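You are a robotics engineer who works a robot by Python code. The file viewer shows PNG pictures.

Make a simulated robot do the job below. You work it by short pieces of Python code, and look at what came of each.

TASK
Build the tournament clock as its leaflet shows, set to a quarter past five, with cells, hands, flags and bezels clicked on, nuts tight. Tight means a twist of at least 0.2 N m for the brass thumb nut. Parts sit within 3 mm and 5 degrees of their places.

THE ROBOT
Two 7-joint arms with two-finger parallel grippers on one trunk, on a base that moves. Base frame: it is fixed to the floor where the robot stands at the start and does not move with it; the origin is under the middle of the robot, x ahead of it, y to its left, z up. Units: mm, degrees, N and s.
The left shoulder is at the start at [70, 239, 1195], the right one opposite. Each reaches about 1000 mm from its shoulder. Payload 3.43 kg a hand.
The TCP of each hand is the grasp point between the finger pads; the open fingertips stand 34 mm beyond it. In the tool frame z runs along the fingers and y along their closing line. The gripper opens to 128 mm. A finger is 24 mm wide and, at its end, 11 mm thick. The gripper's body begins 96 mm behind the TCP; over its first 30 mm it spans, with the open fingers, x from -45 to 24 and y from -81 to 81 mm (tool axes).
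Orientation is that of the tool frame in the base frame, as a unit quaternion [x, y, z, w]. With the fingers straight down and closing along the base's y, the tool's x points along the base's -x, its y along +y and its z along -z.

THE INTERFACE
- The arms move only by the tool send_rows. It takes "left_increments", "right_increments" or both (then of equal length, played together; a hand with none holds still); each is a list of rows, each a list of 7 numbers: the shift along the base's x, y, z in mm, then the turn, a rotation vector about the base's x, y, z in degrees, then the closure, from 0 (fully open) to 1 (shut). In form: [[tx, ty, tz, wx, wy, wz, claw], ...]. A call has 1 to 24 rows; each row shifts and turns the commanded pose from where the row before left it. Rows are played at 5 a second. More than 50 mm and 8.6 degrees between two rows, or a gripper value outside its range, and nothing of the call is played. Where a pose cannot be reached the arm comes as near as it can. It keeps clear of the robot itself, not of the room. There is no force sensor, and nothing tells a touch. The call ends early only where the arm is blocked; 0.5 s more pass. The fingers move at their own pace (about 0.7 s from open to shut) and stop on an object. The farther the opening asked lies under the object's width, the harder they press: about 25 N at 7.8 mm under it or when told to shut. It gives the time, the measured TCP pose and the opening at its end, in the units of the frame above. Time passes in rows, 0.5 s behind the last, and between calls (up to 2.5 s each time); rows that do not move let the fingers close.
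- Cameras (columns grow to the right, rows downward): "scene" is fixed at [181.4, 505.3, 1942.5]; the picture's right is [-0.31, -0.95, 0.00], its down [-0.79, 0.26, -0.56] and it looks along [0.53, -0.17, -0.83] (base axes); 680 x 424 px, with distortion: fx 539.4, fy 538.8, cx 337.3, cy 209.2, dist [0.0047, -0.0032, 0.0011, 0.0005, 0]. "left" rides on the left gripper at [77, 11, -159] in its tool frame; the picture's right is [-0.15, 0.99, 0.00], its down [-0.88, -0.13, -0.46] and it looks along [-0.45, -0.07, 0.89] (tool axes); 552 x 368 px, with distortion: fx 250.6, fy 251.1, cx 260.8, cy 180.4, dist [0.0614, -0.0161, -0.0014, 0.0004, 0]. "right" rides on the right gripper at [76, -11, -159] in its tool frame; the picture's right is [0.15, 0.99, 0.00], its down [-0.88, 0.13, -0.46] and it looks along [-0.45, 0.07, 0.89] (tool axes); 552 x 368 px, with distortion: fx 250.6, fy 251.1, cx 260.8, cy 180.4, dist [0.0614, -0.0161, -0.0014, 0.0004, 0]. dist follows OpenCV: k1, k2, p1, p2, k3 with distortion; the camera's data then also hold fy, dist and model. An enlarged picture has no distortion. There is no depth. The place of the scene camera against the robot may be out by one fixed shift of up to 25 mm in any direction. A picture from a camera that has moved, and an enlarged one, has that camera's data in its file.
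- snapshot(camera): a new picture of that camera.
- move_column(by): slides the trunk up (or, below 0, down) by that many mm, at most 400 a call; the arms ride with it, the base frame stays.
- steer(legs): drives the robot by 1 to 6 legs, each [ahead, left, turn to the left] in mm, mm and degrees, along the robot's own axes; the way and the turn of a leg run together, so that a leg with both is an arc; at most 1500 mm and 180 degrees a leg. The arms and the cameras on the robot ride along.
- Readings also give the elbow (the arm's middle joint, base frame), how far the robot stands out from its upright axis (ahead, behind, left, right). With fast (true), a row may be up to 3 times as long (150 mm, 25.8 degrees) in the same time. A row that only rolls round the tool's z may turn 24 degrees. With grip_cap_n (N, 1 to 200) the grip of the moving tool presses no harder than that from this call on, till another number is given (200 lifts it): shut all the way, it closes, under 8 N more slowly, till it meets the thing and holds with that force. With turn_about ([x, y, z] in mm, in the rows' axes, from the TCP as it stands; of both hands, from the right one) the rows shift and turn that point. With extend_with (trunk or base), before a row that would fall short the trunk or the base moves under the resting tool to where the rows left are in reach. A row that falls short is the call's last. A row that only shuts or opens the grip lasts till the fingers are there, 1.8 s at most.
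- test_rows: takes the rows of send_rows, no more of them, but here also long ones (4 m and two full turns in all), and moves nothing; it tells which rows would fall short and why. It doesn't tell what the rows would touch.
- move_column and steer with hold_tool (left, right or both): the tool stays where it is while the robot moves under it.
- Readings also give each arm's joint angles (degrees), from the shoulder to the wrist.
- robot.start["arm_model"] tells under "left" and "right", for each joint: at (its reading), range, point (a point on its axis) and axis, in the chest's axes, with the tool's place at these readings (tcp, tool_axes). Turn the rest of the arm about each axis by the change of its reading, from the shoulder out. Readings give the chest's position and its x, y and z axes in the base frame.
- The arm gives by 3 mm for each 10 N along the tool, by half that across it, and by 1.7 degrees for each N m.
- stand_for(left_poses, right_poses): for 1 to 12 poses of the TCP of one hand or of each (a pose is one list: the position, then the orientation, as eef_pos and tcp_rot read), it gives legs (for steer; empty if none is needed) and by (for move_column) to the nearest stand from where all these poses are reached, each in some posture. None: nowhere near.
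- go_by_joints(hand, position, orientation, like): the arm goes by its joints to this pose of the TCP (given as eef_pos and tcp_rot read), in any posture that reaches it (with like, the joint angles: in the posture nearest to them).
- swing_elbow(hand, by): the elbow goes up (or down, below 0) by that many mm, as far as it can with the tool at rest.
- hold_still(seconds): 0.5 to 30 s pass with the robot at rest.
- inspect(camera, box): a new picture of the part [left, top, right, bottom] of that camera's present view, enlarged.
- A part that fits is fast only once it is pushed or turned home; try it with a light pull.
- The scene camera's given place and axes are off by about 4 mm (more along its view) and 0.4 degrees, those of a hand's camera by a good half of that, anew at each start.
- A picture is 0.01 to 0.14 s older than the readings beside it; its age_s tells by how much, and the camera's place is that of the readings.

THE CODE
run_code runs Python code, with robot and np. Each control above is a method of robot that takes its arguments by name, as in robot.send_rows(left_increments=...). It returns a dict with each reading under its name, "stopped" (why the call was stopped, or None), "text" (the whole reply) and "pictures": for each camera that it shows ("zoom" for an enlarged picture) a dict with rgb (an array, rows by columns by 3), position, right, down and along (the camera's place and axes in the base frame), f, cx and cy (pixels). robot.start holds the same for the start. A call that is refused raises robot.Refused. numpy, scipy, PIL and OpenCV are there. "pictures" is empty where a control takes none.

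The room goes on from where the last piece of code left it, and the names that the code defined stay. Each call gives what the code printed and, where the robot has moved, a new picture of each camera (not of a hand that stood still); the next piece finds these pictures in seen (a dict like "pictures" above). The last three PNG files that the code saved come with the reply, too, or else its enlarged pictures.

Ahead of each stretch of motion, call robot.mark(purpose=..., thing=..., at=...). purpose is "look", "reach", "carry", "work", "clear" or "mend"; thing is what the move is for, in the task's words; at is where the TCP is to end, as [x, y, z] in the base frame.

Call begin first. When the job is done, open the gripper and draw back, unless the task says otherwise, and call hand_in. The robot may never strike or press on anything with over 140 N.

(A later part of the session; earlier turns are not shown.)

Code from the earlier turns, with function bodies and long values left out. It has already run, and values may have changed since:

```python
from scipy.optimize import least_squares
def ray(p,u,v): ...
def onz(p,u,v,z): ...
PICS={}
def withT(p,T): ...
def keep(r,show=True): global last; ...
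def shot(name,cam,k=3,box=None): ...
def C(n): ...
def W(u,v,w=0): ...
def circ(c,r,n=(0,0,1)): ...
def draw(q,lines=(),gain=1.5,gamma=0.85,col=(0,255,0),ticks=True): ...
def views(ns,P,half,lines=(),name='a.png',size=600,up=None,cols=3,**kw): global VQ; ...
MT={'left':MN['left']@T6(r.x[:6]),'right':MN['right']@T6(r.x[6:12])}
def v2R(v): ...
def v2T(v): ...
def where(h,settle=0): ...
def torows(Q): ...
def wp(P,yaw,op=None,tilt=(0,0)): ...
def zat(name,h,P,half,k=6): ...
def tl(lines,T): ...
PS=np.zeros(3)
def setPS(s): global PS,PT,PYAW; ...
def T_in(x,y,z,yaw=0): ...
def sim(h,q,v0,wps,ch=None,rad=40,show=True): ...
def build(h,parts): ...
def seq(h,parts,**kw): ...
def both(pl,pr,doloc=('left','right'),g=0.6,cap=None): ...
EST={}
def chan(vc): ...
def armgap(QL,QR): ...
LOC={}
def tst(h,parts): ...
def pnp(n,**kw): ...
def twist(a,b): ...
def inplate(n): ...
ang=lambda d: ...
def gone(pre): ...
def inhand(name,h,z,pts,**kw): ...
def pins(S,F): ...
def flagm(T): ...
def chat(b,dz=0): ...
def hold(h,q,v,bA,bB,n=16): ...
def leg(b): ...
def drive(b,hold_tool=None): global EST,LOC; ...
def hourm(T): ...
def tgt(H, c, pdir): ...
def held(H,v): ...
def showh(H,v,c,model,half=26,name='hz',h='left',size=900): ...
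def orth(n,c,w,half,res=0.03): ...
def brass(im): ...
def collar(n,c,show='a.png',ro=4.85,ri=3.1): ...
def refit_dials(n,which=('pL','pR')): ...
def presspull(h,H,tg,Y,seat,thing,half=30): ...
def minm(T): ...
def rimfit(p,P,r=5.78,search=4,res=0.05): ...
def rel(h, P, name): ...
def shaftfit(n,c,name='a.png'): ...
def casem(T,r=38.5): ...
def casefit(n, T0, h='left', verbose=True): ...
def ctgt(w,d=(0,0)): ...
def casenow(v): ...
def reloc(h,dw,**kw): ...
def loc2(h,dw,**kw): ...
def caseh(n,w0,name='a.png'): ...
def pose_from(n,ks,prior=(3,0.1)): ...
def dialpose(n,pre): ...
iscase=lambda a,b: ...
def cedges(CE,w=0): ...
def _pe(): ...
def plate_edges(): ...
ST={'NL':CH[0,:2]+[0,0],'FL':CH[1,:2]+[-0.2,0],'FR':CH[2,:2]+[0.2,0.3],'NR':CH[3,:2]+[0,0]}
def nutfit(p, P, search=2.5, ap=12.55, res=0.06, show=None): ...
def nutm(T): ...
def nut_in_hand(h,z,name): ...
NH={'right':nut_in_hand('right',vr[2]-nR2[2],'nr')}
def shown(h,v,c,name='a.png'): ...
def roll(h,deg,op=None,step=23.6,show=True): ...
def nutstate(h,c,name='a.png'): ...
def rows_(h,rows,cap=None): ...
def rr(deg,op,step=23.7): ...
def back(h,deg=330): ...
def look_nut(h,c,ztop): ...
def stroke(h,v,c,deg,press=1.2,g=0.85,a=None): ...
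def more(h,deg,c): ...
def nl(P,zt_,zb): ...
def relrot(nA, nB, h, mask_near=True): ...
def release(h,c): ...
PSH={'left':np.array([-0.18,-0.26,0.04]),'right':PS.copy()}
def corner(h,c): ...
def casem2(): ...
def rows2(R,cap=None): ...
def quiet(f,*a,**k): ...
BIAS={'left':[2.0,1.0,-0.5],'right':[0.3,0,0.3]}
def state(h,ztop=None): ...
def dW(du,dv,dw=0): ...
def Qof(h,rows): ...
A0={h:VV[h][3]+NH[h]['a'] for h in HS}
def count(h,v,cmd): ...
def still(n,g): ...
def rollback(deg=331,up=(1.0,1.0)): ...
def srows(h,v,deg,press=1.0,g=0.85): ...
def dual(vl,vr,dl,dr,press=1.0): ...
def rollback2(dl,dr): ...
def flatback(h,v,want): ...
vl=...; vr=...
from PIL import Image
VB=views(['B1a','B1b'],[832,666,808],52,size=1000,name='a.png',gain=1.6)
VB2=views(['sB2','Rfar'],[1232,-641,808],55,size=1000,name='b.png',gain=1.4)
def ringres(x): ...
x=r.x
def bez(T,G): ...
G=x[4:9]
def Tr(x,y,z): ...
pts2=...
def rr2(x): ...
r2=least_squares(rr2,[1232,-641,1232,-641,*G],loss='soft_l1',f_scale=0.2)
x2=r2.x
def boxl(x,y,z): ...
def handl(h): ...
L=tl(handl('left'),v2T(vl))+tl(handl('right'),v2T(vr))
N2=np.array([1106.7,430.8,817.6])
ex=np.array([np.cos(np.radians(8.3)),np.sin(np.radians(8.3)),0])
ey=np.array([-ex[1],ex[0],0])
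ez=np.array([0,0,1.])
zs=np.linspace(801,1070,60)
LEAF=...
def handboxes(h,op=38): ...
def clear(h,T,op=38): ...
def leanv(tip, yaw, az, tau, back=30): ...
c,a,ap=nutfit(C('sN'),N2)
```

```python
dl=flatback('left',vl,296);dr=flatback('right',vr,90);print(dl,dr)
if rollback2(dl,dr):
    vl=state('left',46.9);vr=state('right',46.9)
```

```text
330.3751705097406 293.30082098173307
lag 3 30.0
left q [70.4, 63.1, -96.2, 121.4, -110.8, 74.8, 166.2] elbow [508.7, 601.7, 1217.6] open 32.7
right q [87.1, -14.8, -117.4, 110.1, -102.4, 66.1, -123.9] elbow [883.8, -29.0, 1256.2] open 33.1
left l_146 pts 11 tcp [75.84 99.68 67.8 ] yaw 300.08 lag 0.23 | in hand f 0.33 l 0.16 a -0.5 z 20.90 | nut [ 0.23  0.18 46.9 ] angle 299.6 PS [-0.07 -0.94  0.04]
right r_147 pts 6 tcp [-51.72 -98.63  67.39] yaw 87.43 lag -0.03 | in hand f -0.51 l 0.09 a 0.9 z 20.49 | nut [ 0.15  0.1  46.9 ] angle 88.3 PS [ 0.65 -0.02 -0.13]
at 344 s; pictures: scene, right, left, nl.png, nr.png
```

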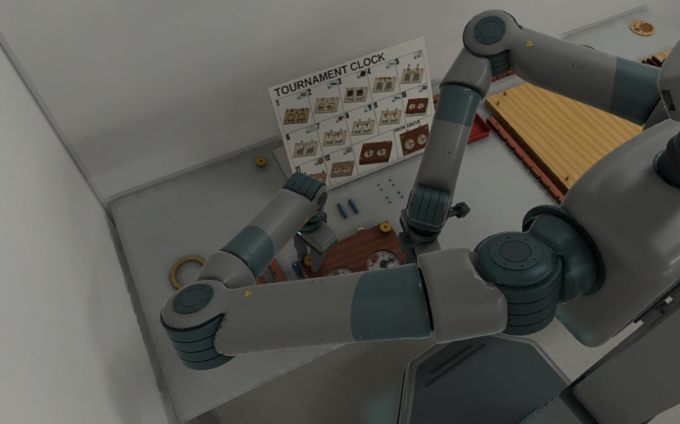

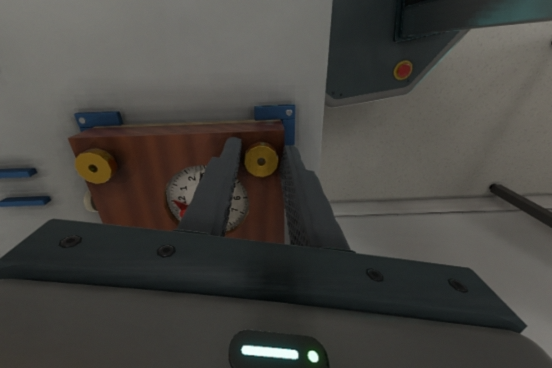

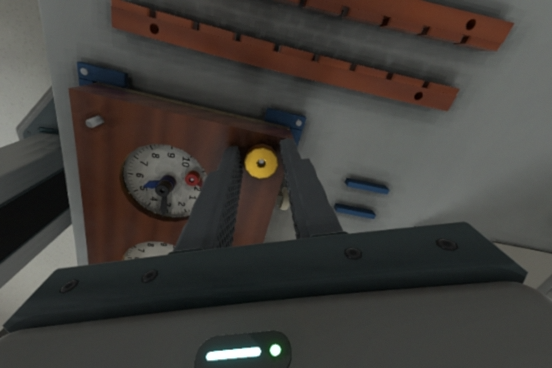

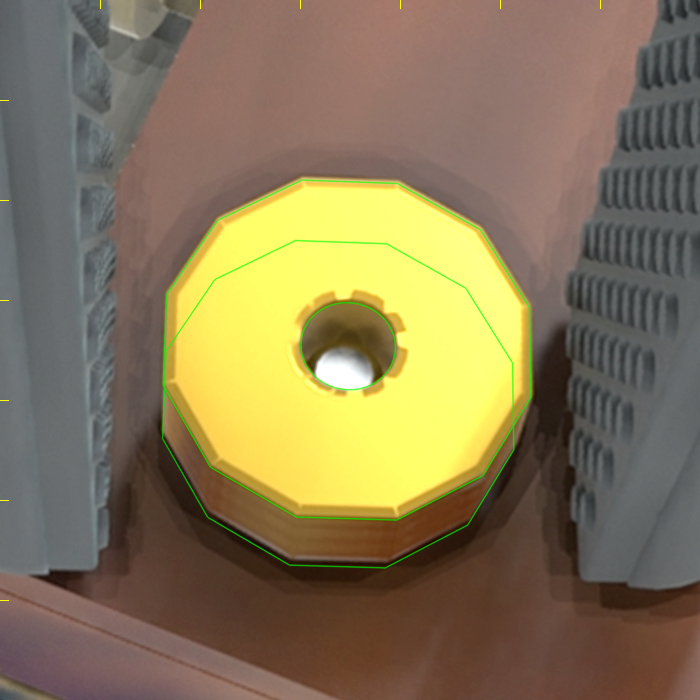

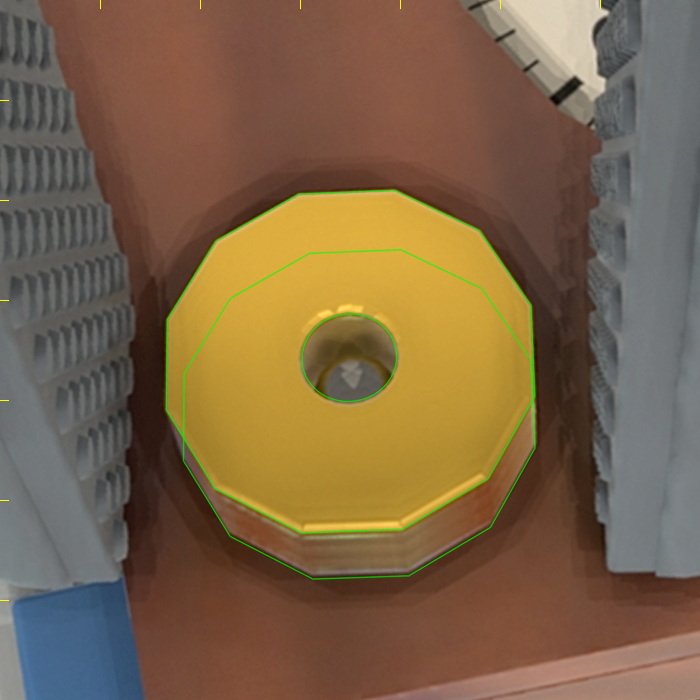

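```python
if dual(vl,vr,160,160,press=0.6):
    vl=state('left');count('left',vl,150);vr=state('right');count('right',vr,150)
```

```text
lag 3 min gap 68.0 rows 12 9
left q [83.0, 61.8, -111.7, 121.3, -108.4, 68.1, 9.0] elbow [526.9, 601.2, 1246.9] open 24.7
right q [70.7, -8.7, -103.8, 110.7, -112.0, 87.1, 29.9] elbow [883.1, -74.6, 1141.9] open 23.5
left l_148 pts 15 tcp [76.67 98.95 67.43] yaw 140.82 lag 0.97 | in hand f 0.72 l 0.09 a 7.2 z 20.90 | nut [ 0.13  0.12 46.53] angle 148.0 PS [-0.41 -1.02  0.03]
    left turned 151.6 of 150.0, total 1470
right r_149 pts 9 tcp [-52.03 -99.    67.09] yaw -72.11 lag 0.43 | in hand f 0.21 l -0.08 a -6.2 z 20.49 | nut [ 0.16  0.   46.6 ] angle -78.3 PS [ 0.6  -0.02 -0.16]
    right turned 136.6 of 150.0, total 1459
at 347 s; pictures: scene, right, left, nl.png, nr.png
```

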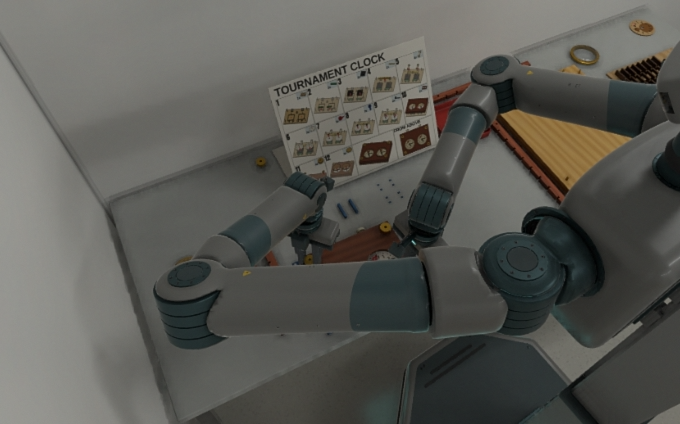

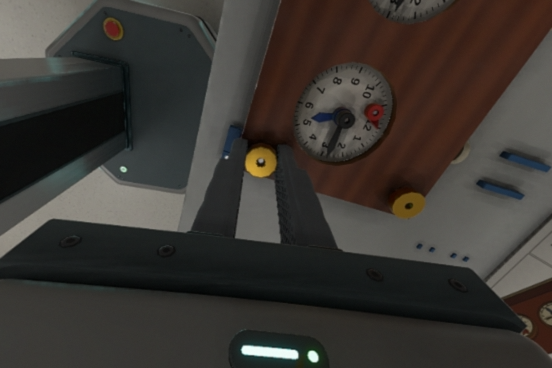

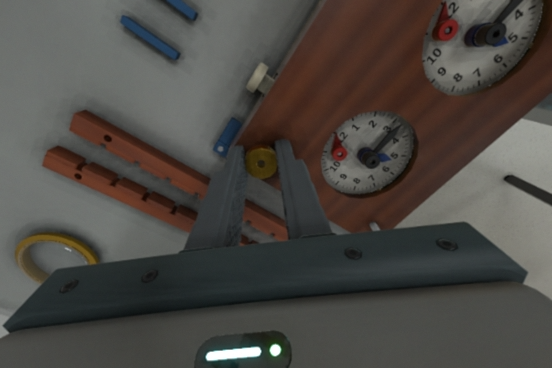

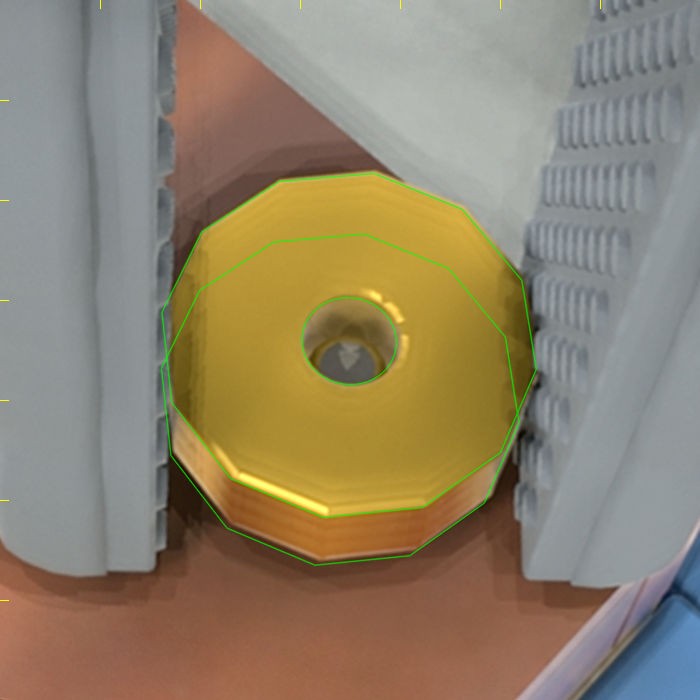

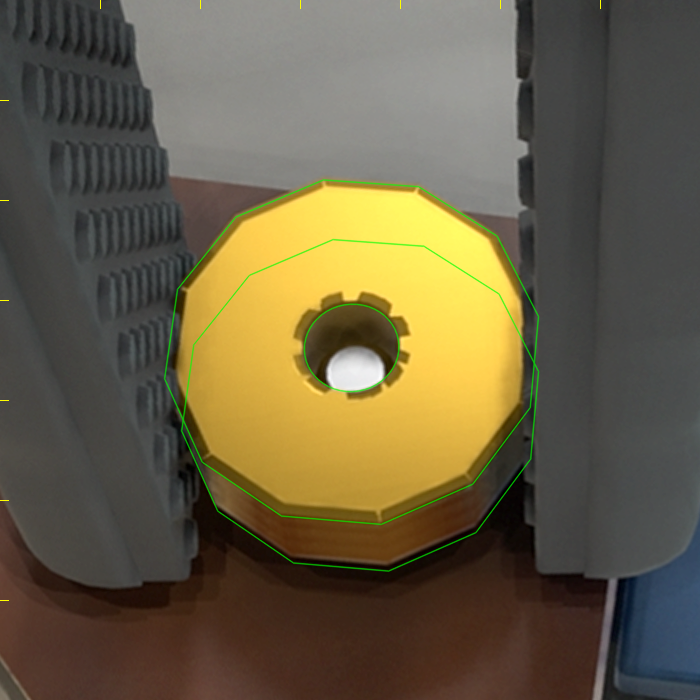

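```python
if rows2({'left':rr(-7,0),'right':rr(-14,0)}):
    vl=state('left');count('left',vl,3);vr=state('right');count('right',vr,7)
```

```text
left q [83.2, 61.8, -112.1, 121.3, -108.3, 68.0, 1.5] elbow [525.2, 601.7, 1251.7] open 24.9
right q [68.8, -8.2, -102.4, 110.8, -113.3, 89.1, 42.7] elbow [881.9, -79.3, 1131.6] open 23.7
left l_150 pts 13 tcp [75.97 99.83 67.46] yaw 133.31 lag 0.46 | in hand f -0.28 l 0.07 a 14.5 z 20.90 | nut [ 0.06  0.28 46.56] angle 147.8 PS [-0.37 -0.93 -0.1 ]
    left turned 0.2 of 3.0, total 1470
right r_151 pts 9 tcp [-51.97 -99.15  66.54] yaw -85.61 lag 0.93 | in hand f 0.10 l -0.09 a -1.3 z 20.49 | nut [ 0.21 -0.   46.05] angle -86.9 PS [ 0.56 -0.06 -0.12]
    right turned 8.5 of 7.0, total 1468
at 348 s; pictures: scene, right, left, nl.png, nr.png
```

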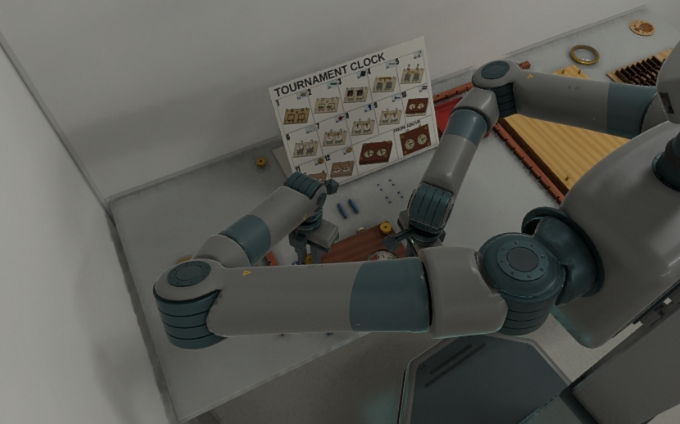

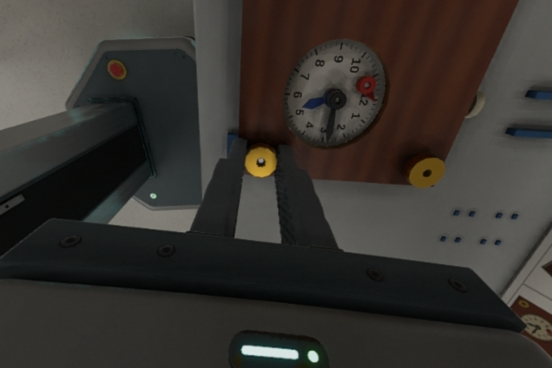

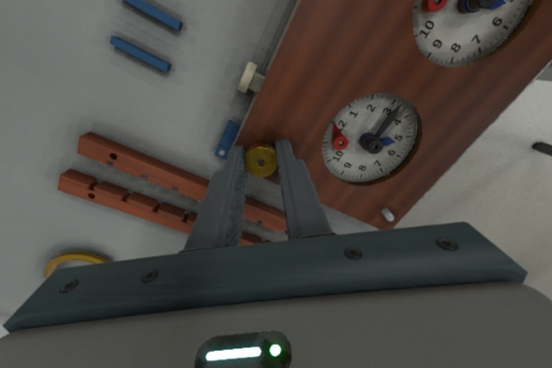

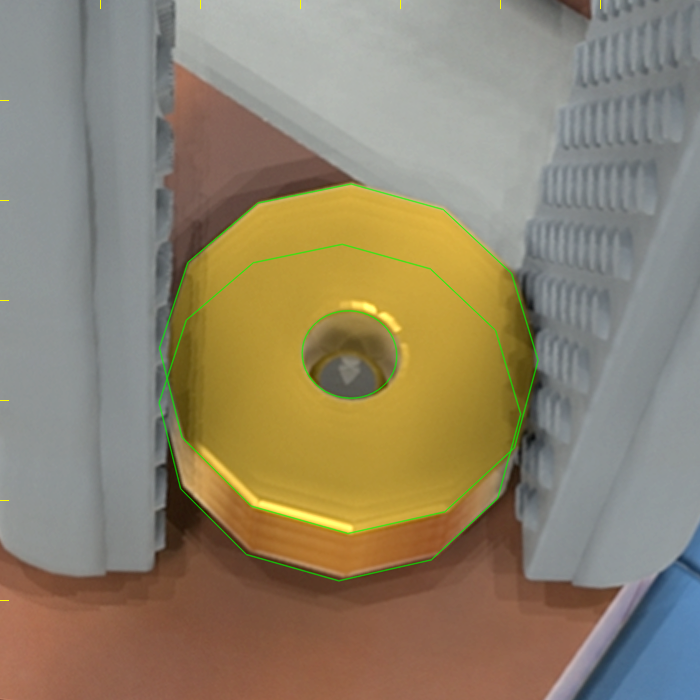

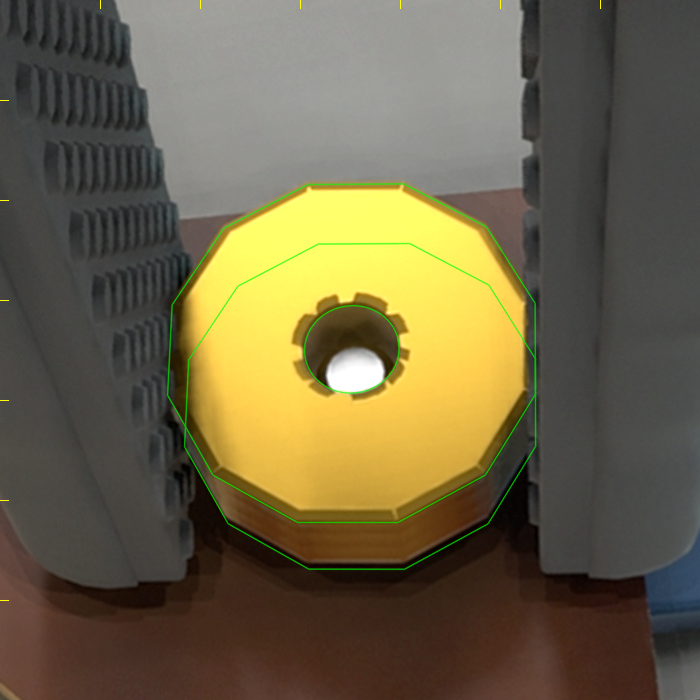

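```python
nA={h:LOC[h][0] for h in ('left','right')};a0={'left':vl[3]+NH['left']['a'],'right':vr[3]+NH['right']['a']}
robot.mark(purpose='clear',thing='brass thumb nut',at=[float(x) for x in vr[:3]])
rows2({'left':still(1,1-38/128),'right':still(1,1-38/128)})
vl=state('left',46.5);vr=state('right',46.5)
for h,v in(('left',vl),('right',vr)):
    y=relrot(nA[h],LOC[h][0],h);print(h,'twist about %.2f N m'%(-y/1.7),'nut moved %.1f'%((v[3]+NH[h]['a']-a0[h]+15)%30-15))
```

```text
left q [83.2, 61.7, -112.1, 121.4, -108.3, 68.0, 1.5] elbow [525.0, 603.0, 1252.2] open 37.9
right q [68.7, -8.2, -102.4, 110.7, -113.3, 89.1, 43.1] elbow [880.9, -77.2, 1129.7] open 37.8
left l_152 pts 13 tcp [76.18 98.92 67.19] yaw 133.22 lag 0.37 | in hand f 0.51 l -0.26 a 14.3 z 20.69 | nut [ 0.07  0.18 46.5 ] angle 147.5 PS [-0.39 -0.94 -0.1 ]
right r_153 pts 9 tcp [-51.22 -99.1   65.57] yaw -86.17 lag 0.37 | in hand f 0.03 l -0.85 a -0.8 z 19.07 | nut [ 0.19  0.17 46.5 ] angle -87.0 PS [ 0.49 -0.09 -0.12]
tool moved [0.98 0.29 0.28] tilt [-0.1  -0.05] yaw -0.104 n 66 med px 0.05
left twist about 0.06 N m nut moved -0.3
tool moved [0.11 0.76 0.67] tilt [ 0.1  -0.11] yaw -0.512 n 55 med px 0.17
right twist about 0.30 N m nut moved -0.1
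at 349 s; pictures: scene, right, left, nl.png, nr.png
```

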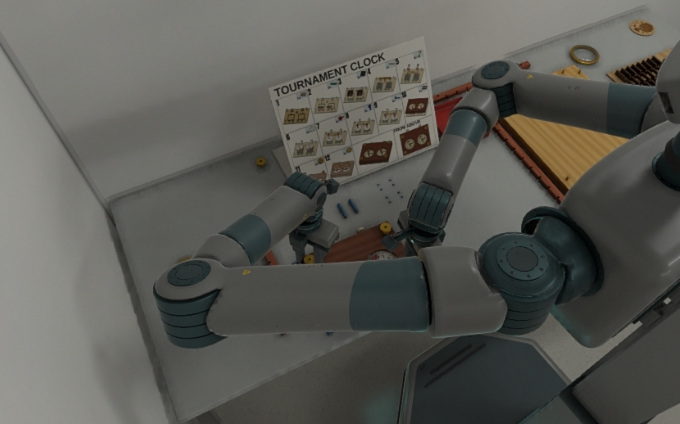

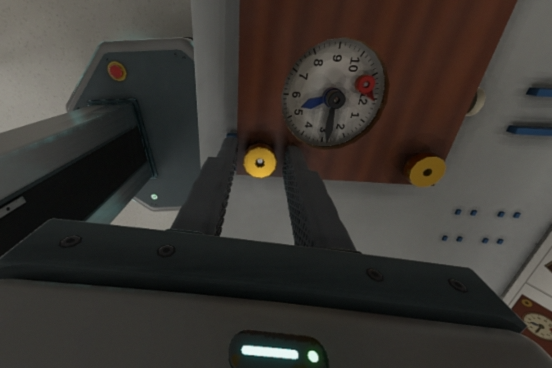

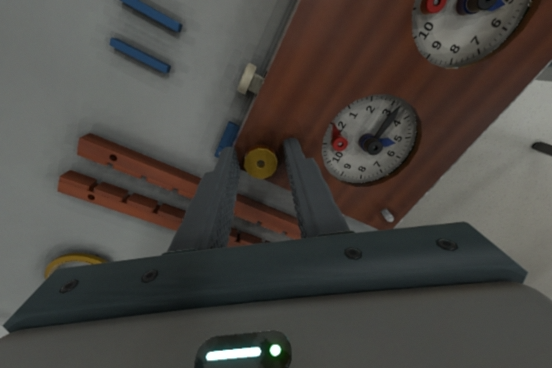

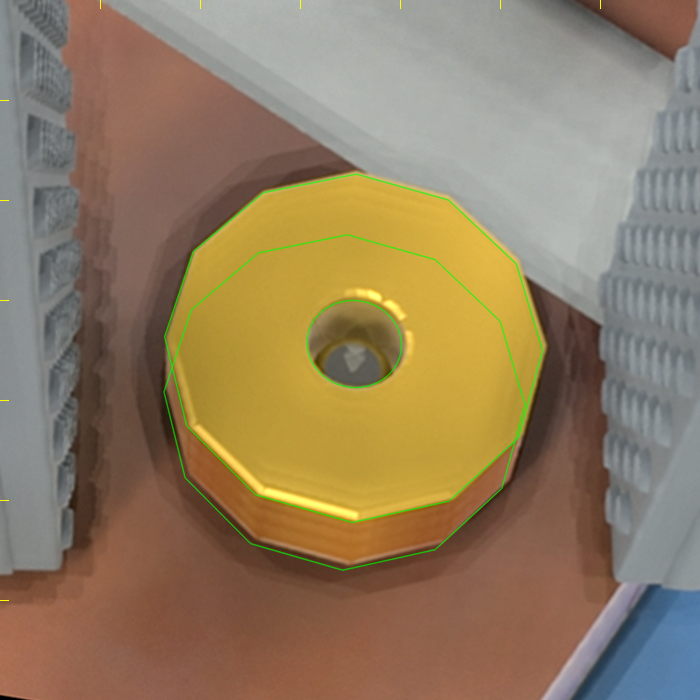

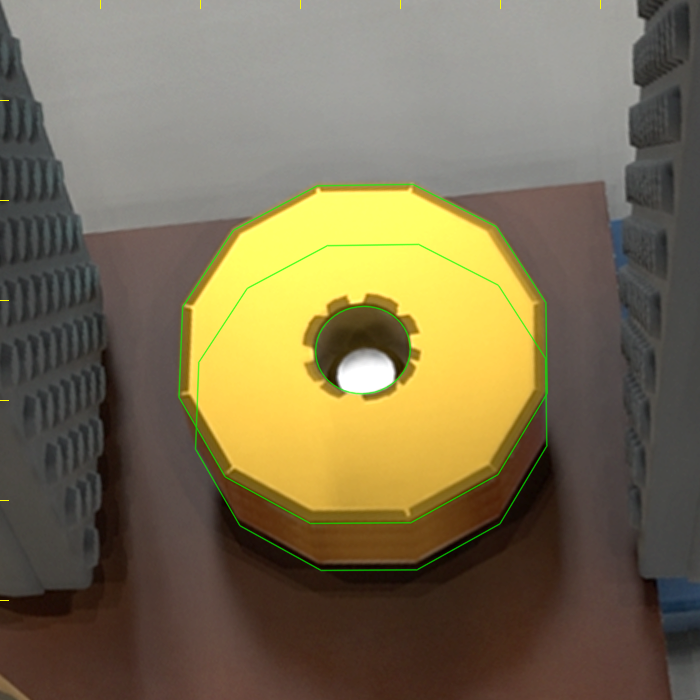

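```python
robot.mark(purpose='work',thing='brass thumb nut',at=[float(x) for x in vr[:3]])
T=held(NH['right'],vr);d=(T[:3,3]-vr[:3])*0.8
A0['right']=vr[3]+NH['right']['a']
rows_('right',[[float(d[0]),float(d[1]),0.8,0,0,0,1-33/128],[0,0,0,0,0,0,1],[0,0,0,0,0,-9,1]],cap=25)
vr=state('right',46.5);count('right',vr,3)
```

```text
right at [660.03 179.24 876.93 -95.03   0.2    0.11] plate [-53.55 -99.48  65.99] open 24.7 elbow [879.0, -79.5, 1124.1] q [67.5, -8.0, -101.4, 110.9, -114.1, 90.5, 51.4]
right r_154 pts 9 tcp [-51.9  -99.12  66.36] yaw -94.87 lag 0.67 | in hand f 0.05 l -0.14 a 7.4 z 19.86 | nut [ 0.19  0.15 46.5 ] angle -87.5 PS [ 0.46 -0.14 -0.27]
    right turned 0.5 of 3.0, total 1468
at 351 s; pictures: scene, right, nr.png
```

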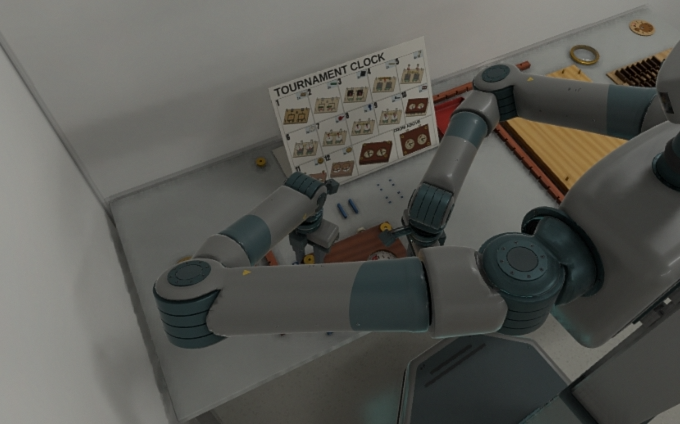

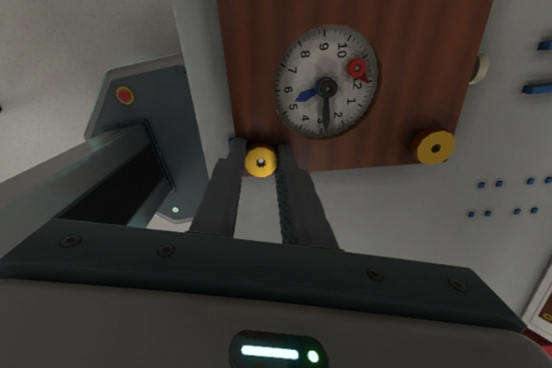

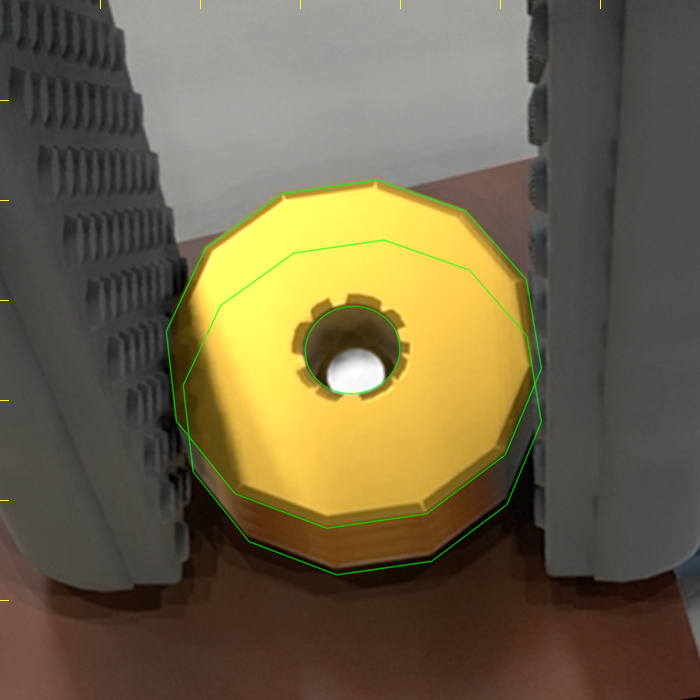

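```python
AZ,TAU=134,30
vg=leanv([1106.4,430.8,812.6],134,AZ,TAU,29.4);ax=v2R(vg).as_matrix()[:,2]
vpre=vg.copy();vpre[:3]-=ax*48;vpre[2]+=6
e=EST['left'];print(vg,vpre)
PL=[([wp(e[:3]+[0,0,42],e[3],38),wp([900,490,935],134,40,tilt=vg[4:6]*0.8),wp(vpre[:3]+[-45,35,22],134,40,tilt=vg[4:6]),wp(vpre[:3],134,40,tilt=vg[4:6])],dict(rad=40))]
Q=build('left',PL);print(len(Q));print(np.array([[clear('left',v2T(q))[0].min(),clear('left',v2T(q))[1].min()] for q in Q]).round().T)
tst('left',PL);tst('left',[([w for w in PL[0][0]]+[wp(vg[:3],134,40,tilt=vg[4:6])],dict(rad=40))])
e=EST['right']
PR=[('grip',36),([wp(e[:3]+[0,0,45],e[3],36),wp([740,0,950],-90,60),wp([945,-680,965],-80,104)],dict(rad=60))]
tst('right',PR);print(armgap(Q,build('right',PR)))
```

```text
[1096.19  441.37  838.06  134.    -21.58  -20.84] [1079.52  458.64  885.63  134.    -21.58  -20.84]
12
[[182. 185. 185. 165. 149. 139. 119.  93.  80.  72.  59.  48.]
 [336. 336. 325. 293. 259. 226. 188. 147. 106.  68.  46.  39.]]
left predicted q [ 75.  38. -95.  54. -65.  53. -57.] elbow [ 673.  515. 1196.] wall min 71 tightest j4 22
every row is in reach
left predicted q [ 71.  32. -94.  45. -64.  51. -62.] elbow [ 697.  481. 1165.] wall min 71 tightest j4 21
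every row is in reach
right predicted q [ 61.  98. -81.  90. -86.  70. -93.] elbow [ 620. -688. 1310.] wall min 808 tightest j4 -3
right hand would fall short: row 10, 11, 12, 13, 14, 15, 16, 17 (row 10: joint 4 at its end (1 is at the shoulder); short by 12.0 mm and 0.0 degrees; another posture of the arm reaches the last pose; with extend_with the robot looks for a place from which the 
[ 48.  57. 105. 173. 210. 237. 267. 299. 324. 350. 359. 359. 359. 359. 359. 359. 359. 359. 359. 359. 359. 359. 359. 359. 359.]
at 351 s; pictures: scene
```

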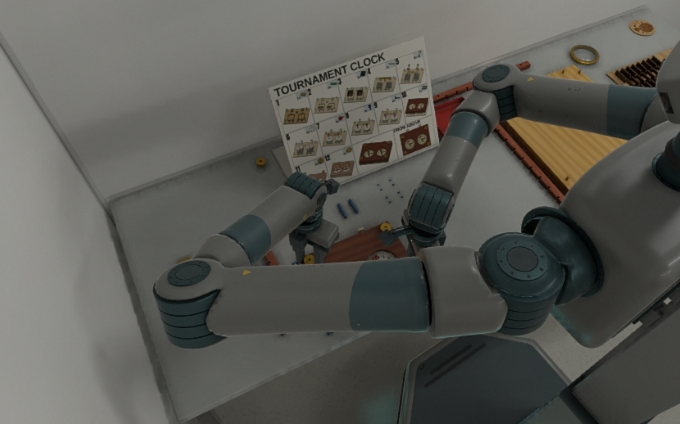

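```python
PR=[('grip',36),([wp(e[:3]+[0,0,45],e[3],36),wp([860,-40,950],-92,50),wp([945,-330,960],-86,80),wp([945,-680,965],-80,104)],dict(rad=100,vmax=48))]
QR=build('right',PR);tst('right',PR);print(np.round(QR[:6],1))
PL2=[('grip',38)]+PL
g=armgap(build('left',PL2),QR);print(g)
t=robot.test_rows(right_increments=torows(QR[np.unique(np.linspace(0,len(QR)-1,min(len(QR),25)).round().astype(int))]))['text']
if 'every row is in reach' in t and g.min()>35:
    robot.mark(purpose='reach',thing='brass thumb nut',at=[float(x) for x in vpre[:3]])
    both(PL2,PR,doloc=())
```

```text
every row is in reach
[[660.9 179.7 879.8 -95.5   0.   -0.    0. ]
 [660.9 179.7 879.8 -95.5   0.   -0.   36. ]
 [660.9 179.7 888.5 -95.5   0.   -0.   36. ]
 [669.  170.8 910.5 -95.4   0.   -0.   36.6]
 [695.8 141.1 926.5 -94.9   0.   -0.   38.5]
 [727.7 106.  933.3 -94.4   0.   -0.   40.7]]
[ 52.  51.  67. 126. 192. 258. 314. 356. 359. 359. 359. 359. 359. 359. 359. 359. 359. 359. 359. 359. 359. 359. 359. 359.]
left predicted q [ 75.  38. -95.  54. -65.  53. -57.] elbow [ 673.  515. 1196.] wall min 71 tightest j4 22
left at [1077.01  459.82  886.6   134.17  -21.8   -20.58] plate [400.14 117.28  75.65] open 40.0 elbow [673.5, 513.6, 1195.0] q [74.3, 37.9, -93.0, 52.6, -65.6, 53.8, -58.3]
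left 24 rows; miss [-2.31  1.53  0.97  0.17 -0.22  0.26]
right at [ 945.73 -678.22  964.11  -79.57    0.13    0.05] plate [ 104.48 -989.5   153.17] open 103.6 elbow [615.3, -691.0, 1294.1] q [80.4, 98.3, -96.6, 90.6, -88.4, 73.7, -92.9]
right 24 rows; miss [ 0.98  1.65 -0.89  0.43  0.13  0.05]
at 358 s; pictures: scene, right, left
```

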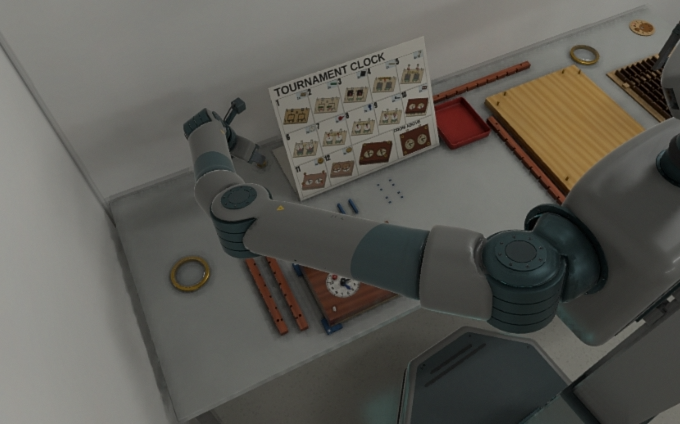

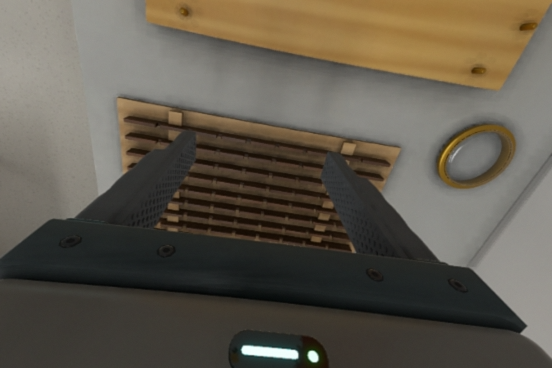

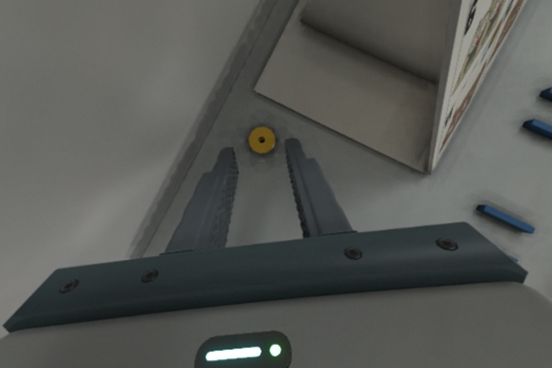

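```python
v=where('left');zat('n4','left',N2,30);p=C('n4');print(p['position'])
c,a,ap=nutfit(p,N2,search=5)
views(['n4'],N2,30,nutm(T_in(*c,a)),size=700,name='a.png')
shot('c4','left',3,[0,0,552,260]);q=C('c4')
im=draw(q,[np.array([N2*[1,1,0]+ex*62+ey*t+ez*800.6 for t in (-200,200)]),np.array([N2*[1,1,0]+ex*(-11.5-(1069.5-z)*0.53)+ey*(-44)+ez*z for z in (801,900,950)])],gain=1.6);Image.fromarray(im).save('b.png')
print(v,EST['left'])
```

```text
[1060.46  462.02 1062.16]
nut [1103.45  430.96  817.6 ] hole [1103.53  430.88    3.35] angle 10.7 ap 12.75 n 114 rms 0.05
[1077.01  459.82  886.6   134.17  -21.8   -20.58] [1078.89  458.93  885.87  134.04  -21.64  -20.77]
at 358 s; pictures: a.png, b.png
```

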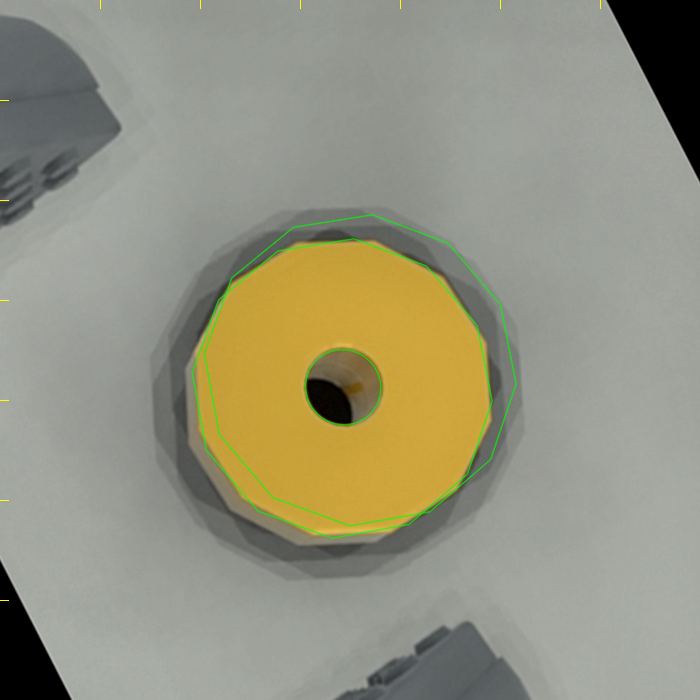

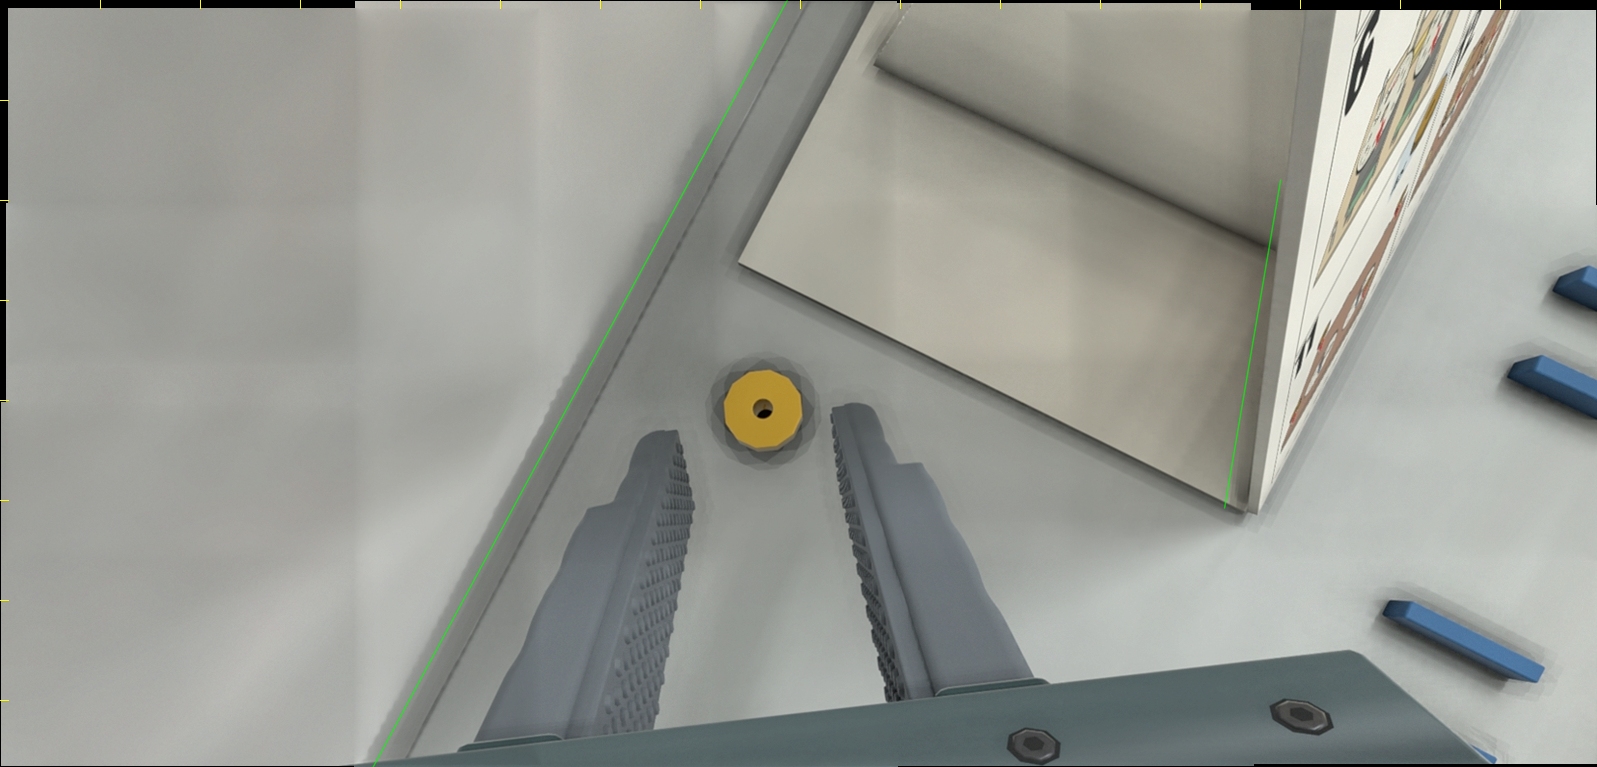

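```python
for h,n in(('left','nl'),('right','nr')):
    z=NH[h]['z'];pp=withT(PICS[n],np.linalg.inv(T_in(0,0,z))@MT[h]);nutfit(pp,[0,0,0])
for n in ('kleft','kright','k1'):
    p=C(n);o,d=ray(p,p['rgb'].shape[1]/2,p['rgb'].shape[0]/2);P=o+d*(817.6-o[2])/d[2];print(n,o,P)
    try: nutfit(p,P,search=8)
    except Exception as ex_: print(ex_)
p=C('n4')
# bottom of the bore against its top gives nothing on range; use the foot's corner and the leaflet's corner seen by both cameras
Vs=views(['sN','c4'],[1147,392,802],25,size=600,name='a.png',gain=1.6)
```

```text
nut [ 0.51 -0.26  0.  ] hole [ 0.67 -0.46  3.37] angle 14.3 ap 12.76 n 114 rms 0.05
nut [ 0.05 -0.14  0.  ] hole [-0.08 -0.21  3.6 ] angle 7.4 ap 12.54 n 114 rms 0.02
kleft [ 730.72  467.63 1056.22] [615.13 373.08 817.6 ]
nut [621.13 366.4  817.6 ] hole [621.13 366.4    3.22] angle 0.0 ap 12.55 n 0 rms 0.00
kright [ 715.51  127.88 1055.34] [648.25 174.59 817.6 ]
nut [648.25 173.31 817.6 ] hole None angle 9.6 ap 12.55 n 5 rms 0.04
k1 [ 819.95  131.71 1053.02] [637.24 189.2  817.6 ]
nut [637.24 189.2  817.6 ] hole None angle 0.0 ap 12.55 n 0 rms 0.00
at 358 s; pictures: a.png
```

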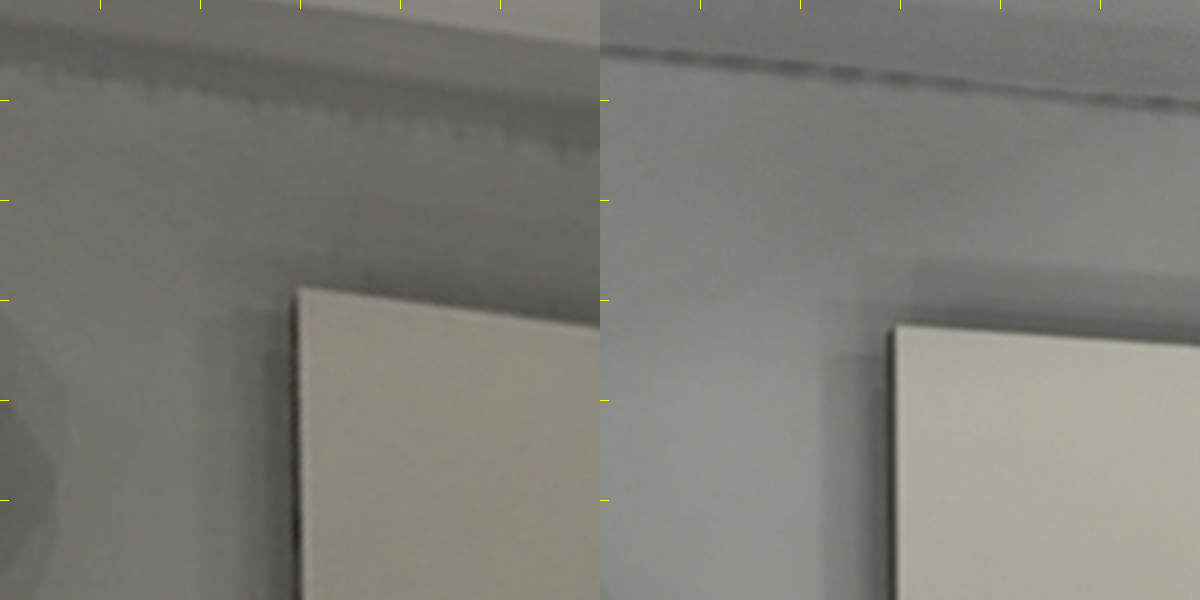

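```python
N2L=np.array([1103.5,430.9,817.6]);AZ=132.5
vg=leanv([*N2L[:2],813.0],AZ,AZ,30,29.4)
EST['left']=EST['left']+0.5*(v-EST['left'])
robot.mark(purpose='reach',thing='brass thumb nut',at=[float(x) for x in vg[:3]])
v=seq('left',[([wp(vg[:3]+[-2,2,12],AZ,38,tilt=vg[4:6]),wp(vg[:3],AZ,38,tilt=vg[4:6])],dict(n=4,rad=8))],doloc=False)
zat('n4','left',N2L,30);p=C('n4');c,a,ap=nutfit(p,N2L,search=4);T=v2T(v)
print('nut top in tool',(c-T[:3,3])@T[:3,:3],'centre',(c-[0,0,8.6]-T[:3,3])@T[:3,:3],'lowest finger corner',min((T@[x,0,34,1])[2] for x in(-12,12)))
views(['n4'],N2L,30,nutm(T_in(*c,-a)),size=700,name='a.png')
```

```text
left at [1091.02  442.01  838.03  132.45  -22.06  -20.07] plate [411.4   97.62  27.09] open 38.1 elbow [698.4, 477.9, 1160.3] q [70.0, 31.5, -91.1, 42.9, -64.4, 53.1, -65.2]
4 rows; miss(plate axes) [-2.49  0.64 -0.43 -0.05  0.06  0.19]
nut [1101.85  431.93  817.6 ] hole [1101.9   431.9     3.37] angle 11.5 ap 12.86 n 114 rms 0.02
nut top in tool [ 2.64 -1.22 25.06] centre [-1.64 -1.23 32.52] lowest finger corner 802.5650593534311
at 359 s; pictures: scene, left, a.png
```

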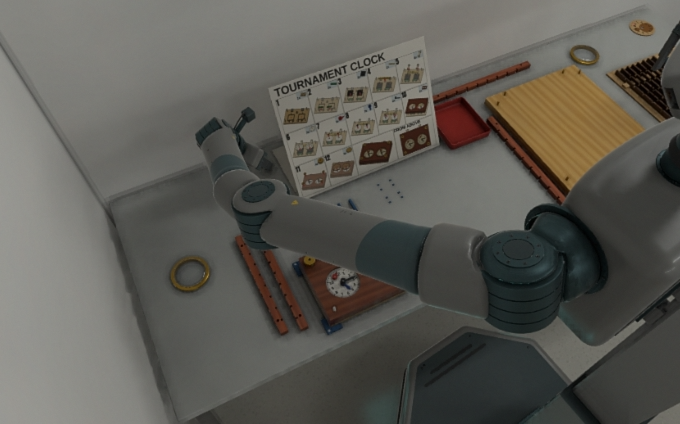

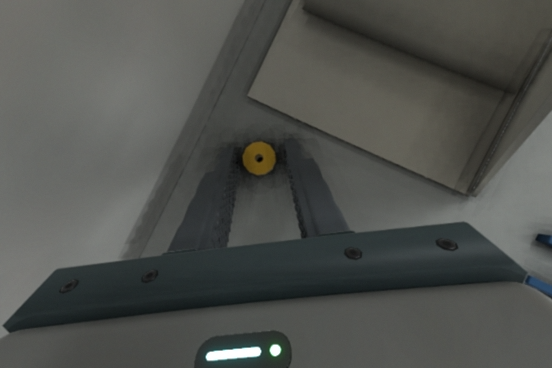

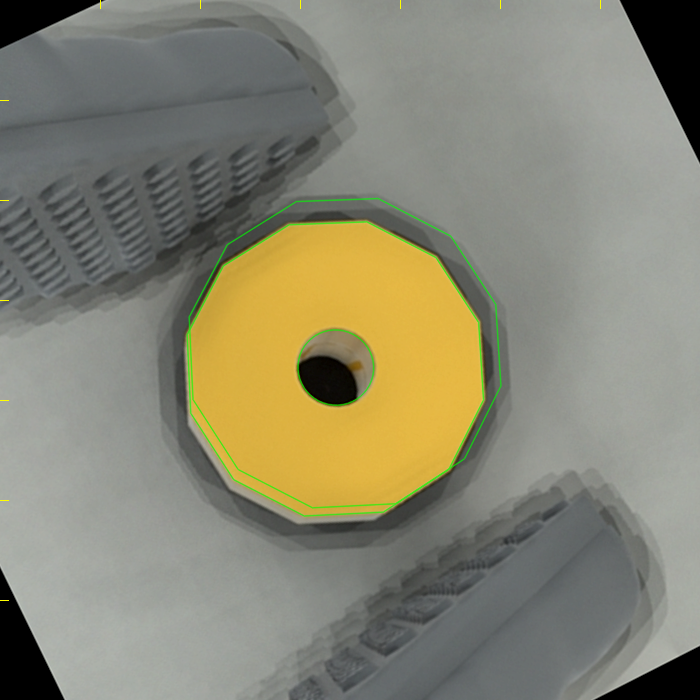

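```python
rows_('left',[[0,0,0,0,0,0,1]],cap=25);v=where('left')
zat('n4','left',N2L,30);p=C('n4');c,a,ap=nutfit(p,N2L,search=5);T=v2T(v)
print('nut top in tool',(c-T[:3,3])@T[:3,:3],last['left_gripper_width'])
views(['n4'],N2L,30,nutm(T_in(*c,-a))[:1],size=700,name='a.png')
NL=np.array(ST['NL'] if isinstance(ST,dict) else ST[0]);print(NL)
AZ2=138
vh=leanv(W(*NL,41.7+17.2+8-4.6),AZ2,AZ2,30,29.4)
e=EST['left']
CP=[wp(e[:3]+[-8,9,30],AZ,tilt=e[4:6]),wp([1030,495,915],AZ,tilt=e[4:6]),wp([860,485,935],AZ,tilt=e[4:6]),wp(vh[:3]+[15,15,25],AZ2,tilt=vh[4:6]),wp(vh[:3],AZ2,tilt=vh[4:6])]
Q=build('left',[(CP,dict(rad=40))]);print(np.array([[clear('left',v2T(q))[0].min(),clear('left',v2T(q))[1].min()] for q in Q]).round().T)
q1,v1=sim('left',last['left_joint angles'],e,CP)
q2,v2=sim('left',q1,v1,[wp(W(*NL,72),AZ2)])
q3,v3=sim('left',q2,v2,[wp(W(*NL,72),-50)])
q4,v4=sim('left',q3,v3,[wp(W(*NL,72),285)])
tst('left',[(CP+[wp(W(*NL,72),AZ2),wp(W(*NL,72),-50)],dict(rad=30))])
```

```text
left at [1091.18  442.08  838.21  132.45  -22.01  -20.  ] plate [411.57  97.66  27.27] open 24.1 elbow [697.3, 477.1, 1165.5] q [70.0, 31.5, -91.1, 42.9, -64.5, 53.2, -65.1]
nut [1101.43  431.11  817.6 ] hole [1101.32  431.28    3.38] angle 12.6 ap 12.66 n 114 rms 0.05
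nut top in tool [ 2.82 -0.2  25.34] 24.1
[-52.15  99.22]
[[ 24.  26.  41.  68.  77.  87. 109. 137. 160. 180. 205. 233. 264. 295. 307. 309.]
 [ 27.  29.  38.  60.  93. 136. 179. 222. 266. 310. 354. 397. 441. 483. 503. 507.]]
 q [  67.   95. -110.  136. -116.   31.  -12.] elbow [ 284.  602. 1285.] wall min 45 end 48 tightest j4 8 err 4 rows 15
 q [  72.   74. -107.  139. -121.   72.   13.] elbow [ 428.  615. 1239.] wall min 45 end 57 tightest j4 4 err 4 rows 6
 q [  87.   72. -125.  139. -121.   67. -172.] elbow [ 449.  616. 1267.] wall min 57 end 59 tightest j7 0 err 4 rows 27
 q [  61.   75.  -95.  139. -120.   75.  158.] elbow [ 417.  613. 1222.] wall min 57 end 57 tightest j7 2 err 4 rows 45
left predicted q [  86.   73. -123.  139. -121.   68. -172.] elbow [ 446.  616. 1264.] wall min 45 tightest j7 0
every row is in reach
at 360 s; pictures: scene, left, a.png
```

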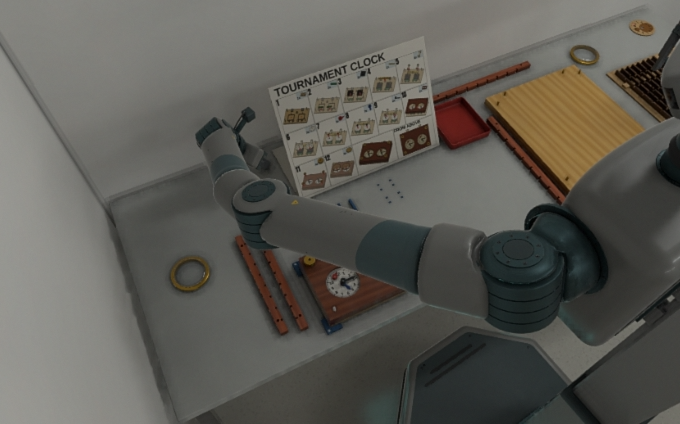

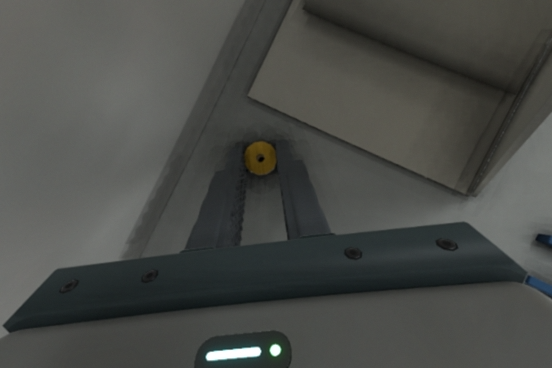

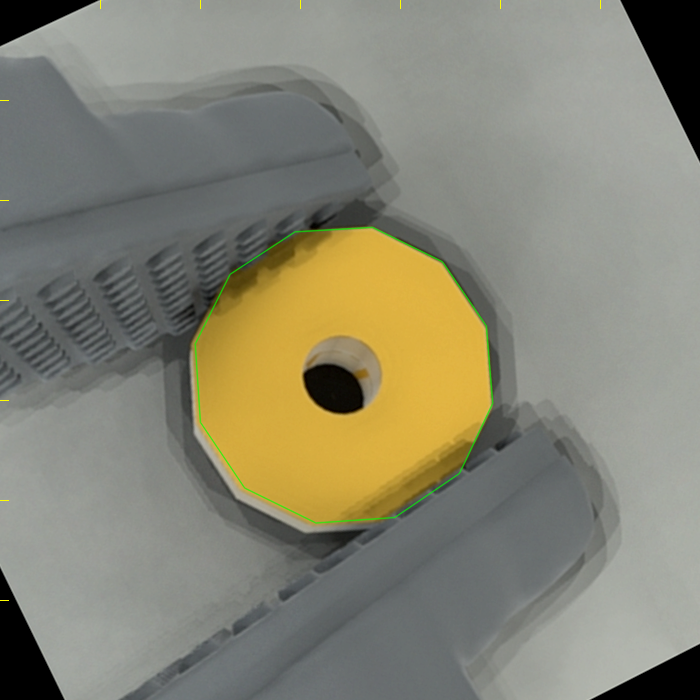

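```python
NT=(c-T[:3,3])@T[:3,:3];NR_=T[:3,:3].T@np.array([0,0,1.]);print(NT,NR_)
setPS(PSH['left'])
vh=leanv(W(*NL,60),AZ2,AZ2,30,29.4);Th=v2T(vh);vh[:3]+=W(*NL,41.7+17.2+7)-(Th@[*NT,1])[:3]
CP=[wp(e[:3]+[-8,9,30],AZ,tilt=e[4:6]),wp([1030,495,915],AZ,tilt=e[4:6]),wp([860,485,935],AZ,tilt=e[4:6]),wp(vh[:3]+[15,15,20],AZ2,tilt=vh[4:6]),wp(vh[:3],AZ2,tilt=vh[4:6])]
robot.mark(purpose='carry',thing='brass thumb nut',at=[float(x) for x in vh[:3]])
v=seq('left',[(CP,dict(rad=40))],doloc=False)
v=loc2('left',BIAS['left']);print(PS)
```

```text
[ 2.82 -0.2  25.34] [ 0.5   0.   -0.87]
left predicted q [  67.   95. -110.  137. -116.   31.  -12.] elbow [ 284.  602. 1285.] wall min 45 tightest j4 7
left at [616.98 385.12 895.78 138.04 -20.27 -22.32] plate [-64.69 111.37  84.84] open 24.1 elbow [282.8, 602.8, 1283.5] q [64.7, 94.7, -108.0, 136.5, -115.9, 30.3, -12.2]
15 rows; miss(plate axes) [-2.78  0.61 -1.6   0.04 -0.2  -0.03]
l_155 pts 13 edge 40 fix [-2.19 -2.   -0.59  0.27 -0.08  0.06] PS [ 0.24 -0.56 -0.06] res 0.85 tip sd (plate,world) [0.05 0.07 0.26 0.15 0.17 0.26]
tool [620.61 384.53 896.7  137.96 -20.45 -22.53] [-61.74 109.91  85.76]
[ 0.24 -0.56 -0.06]
at 364 s; pictures: scene, left, 3513_zoom.png, 3514_zoom.png, 3515_zoom.png
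```

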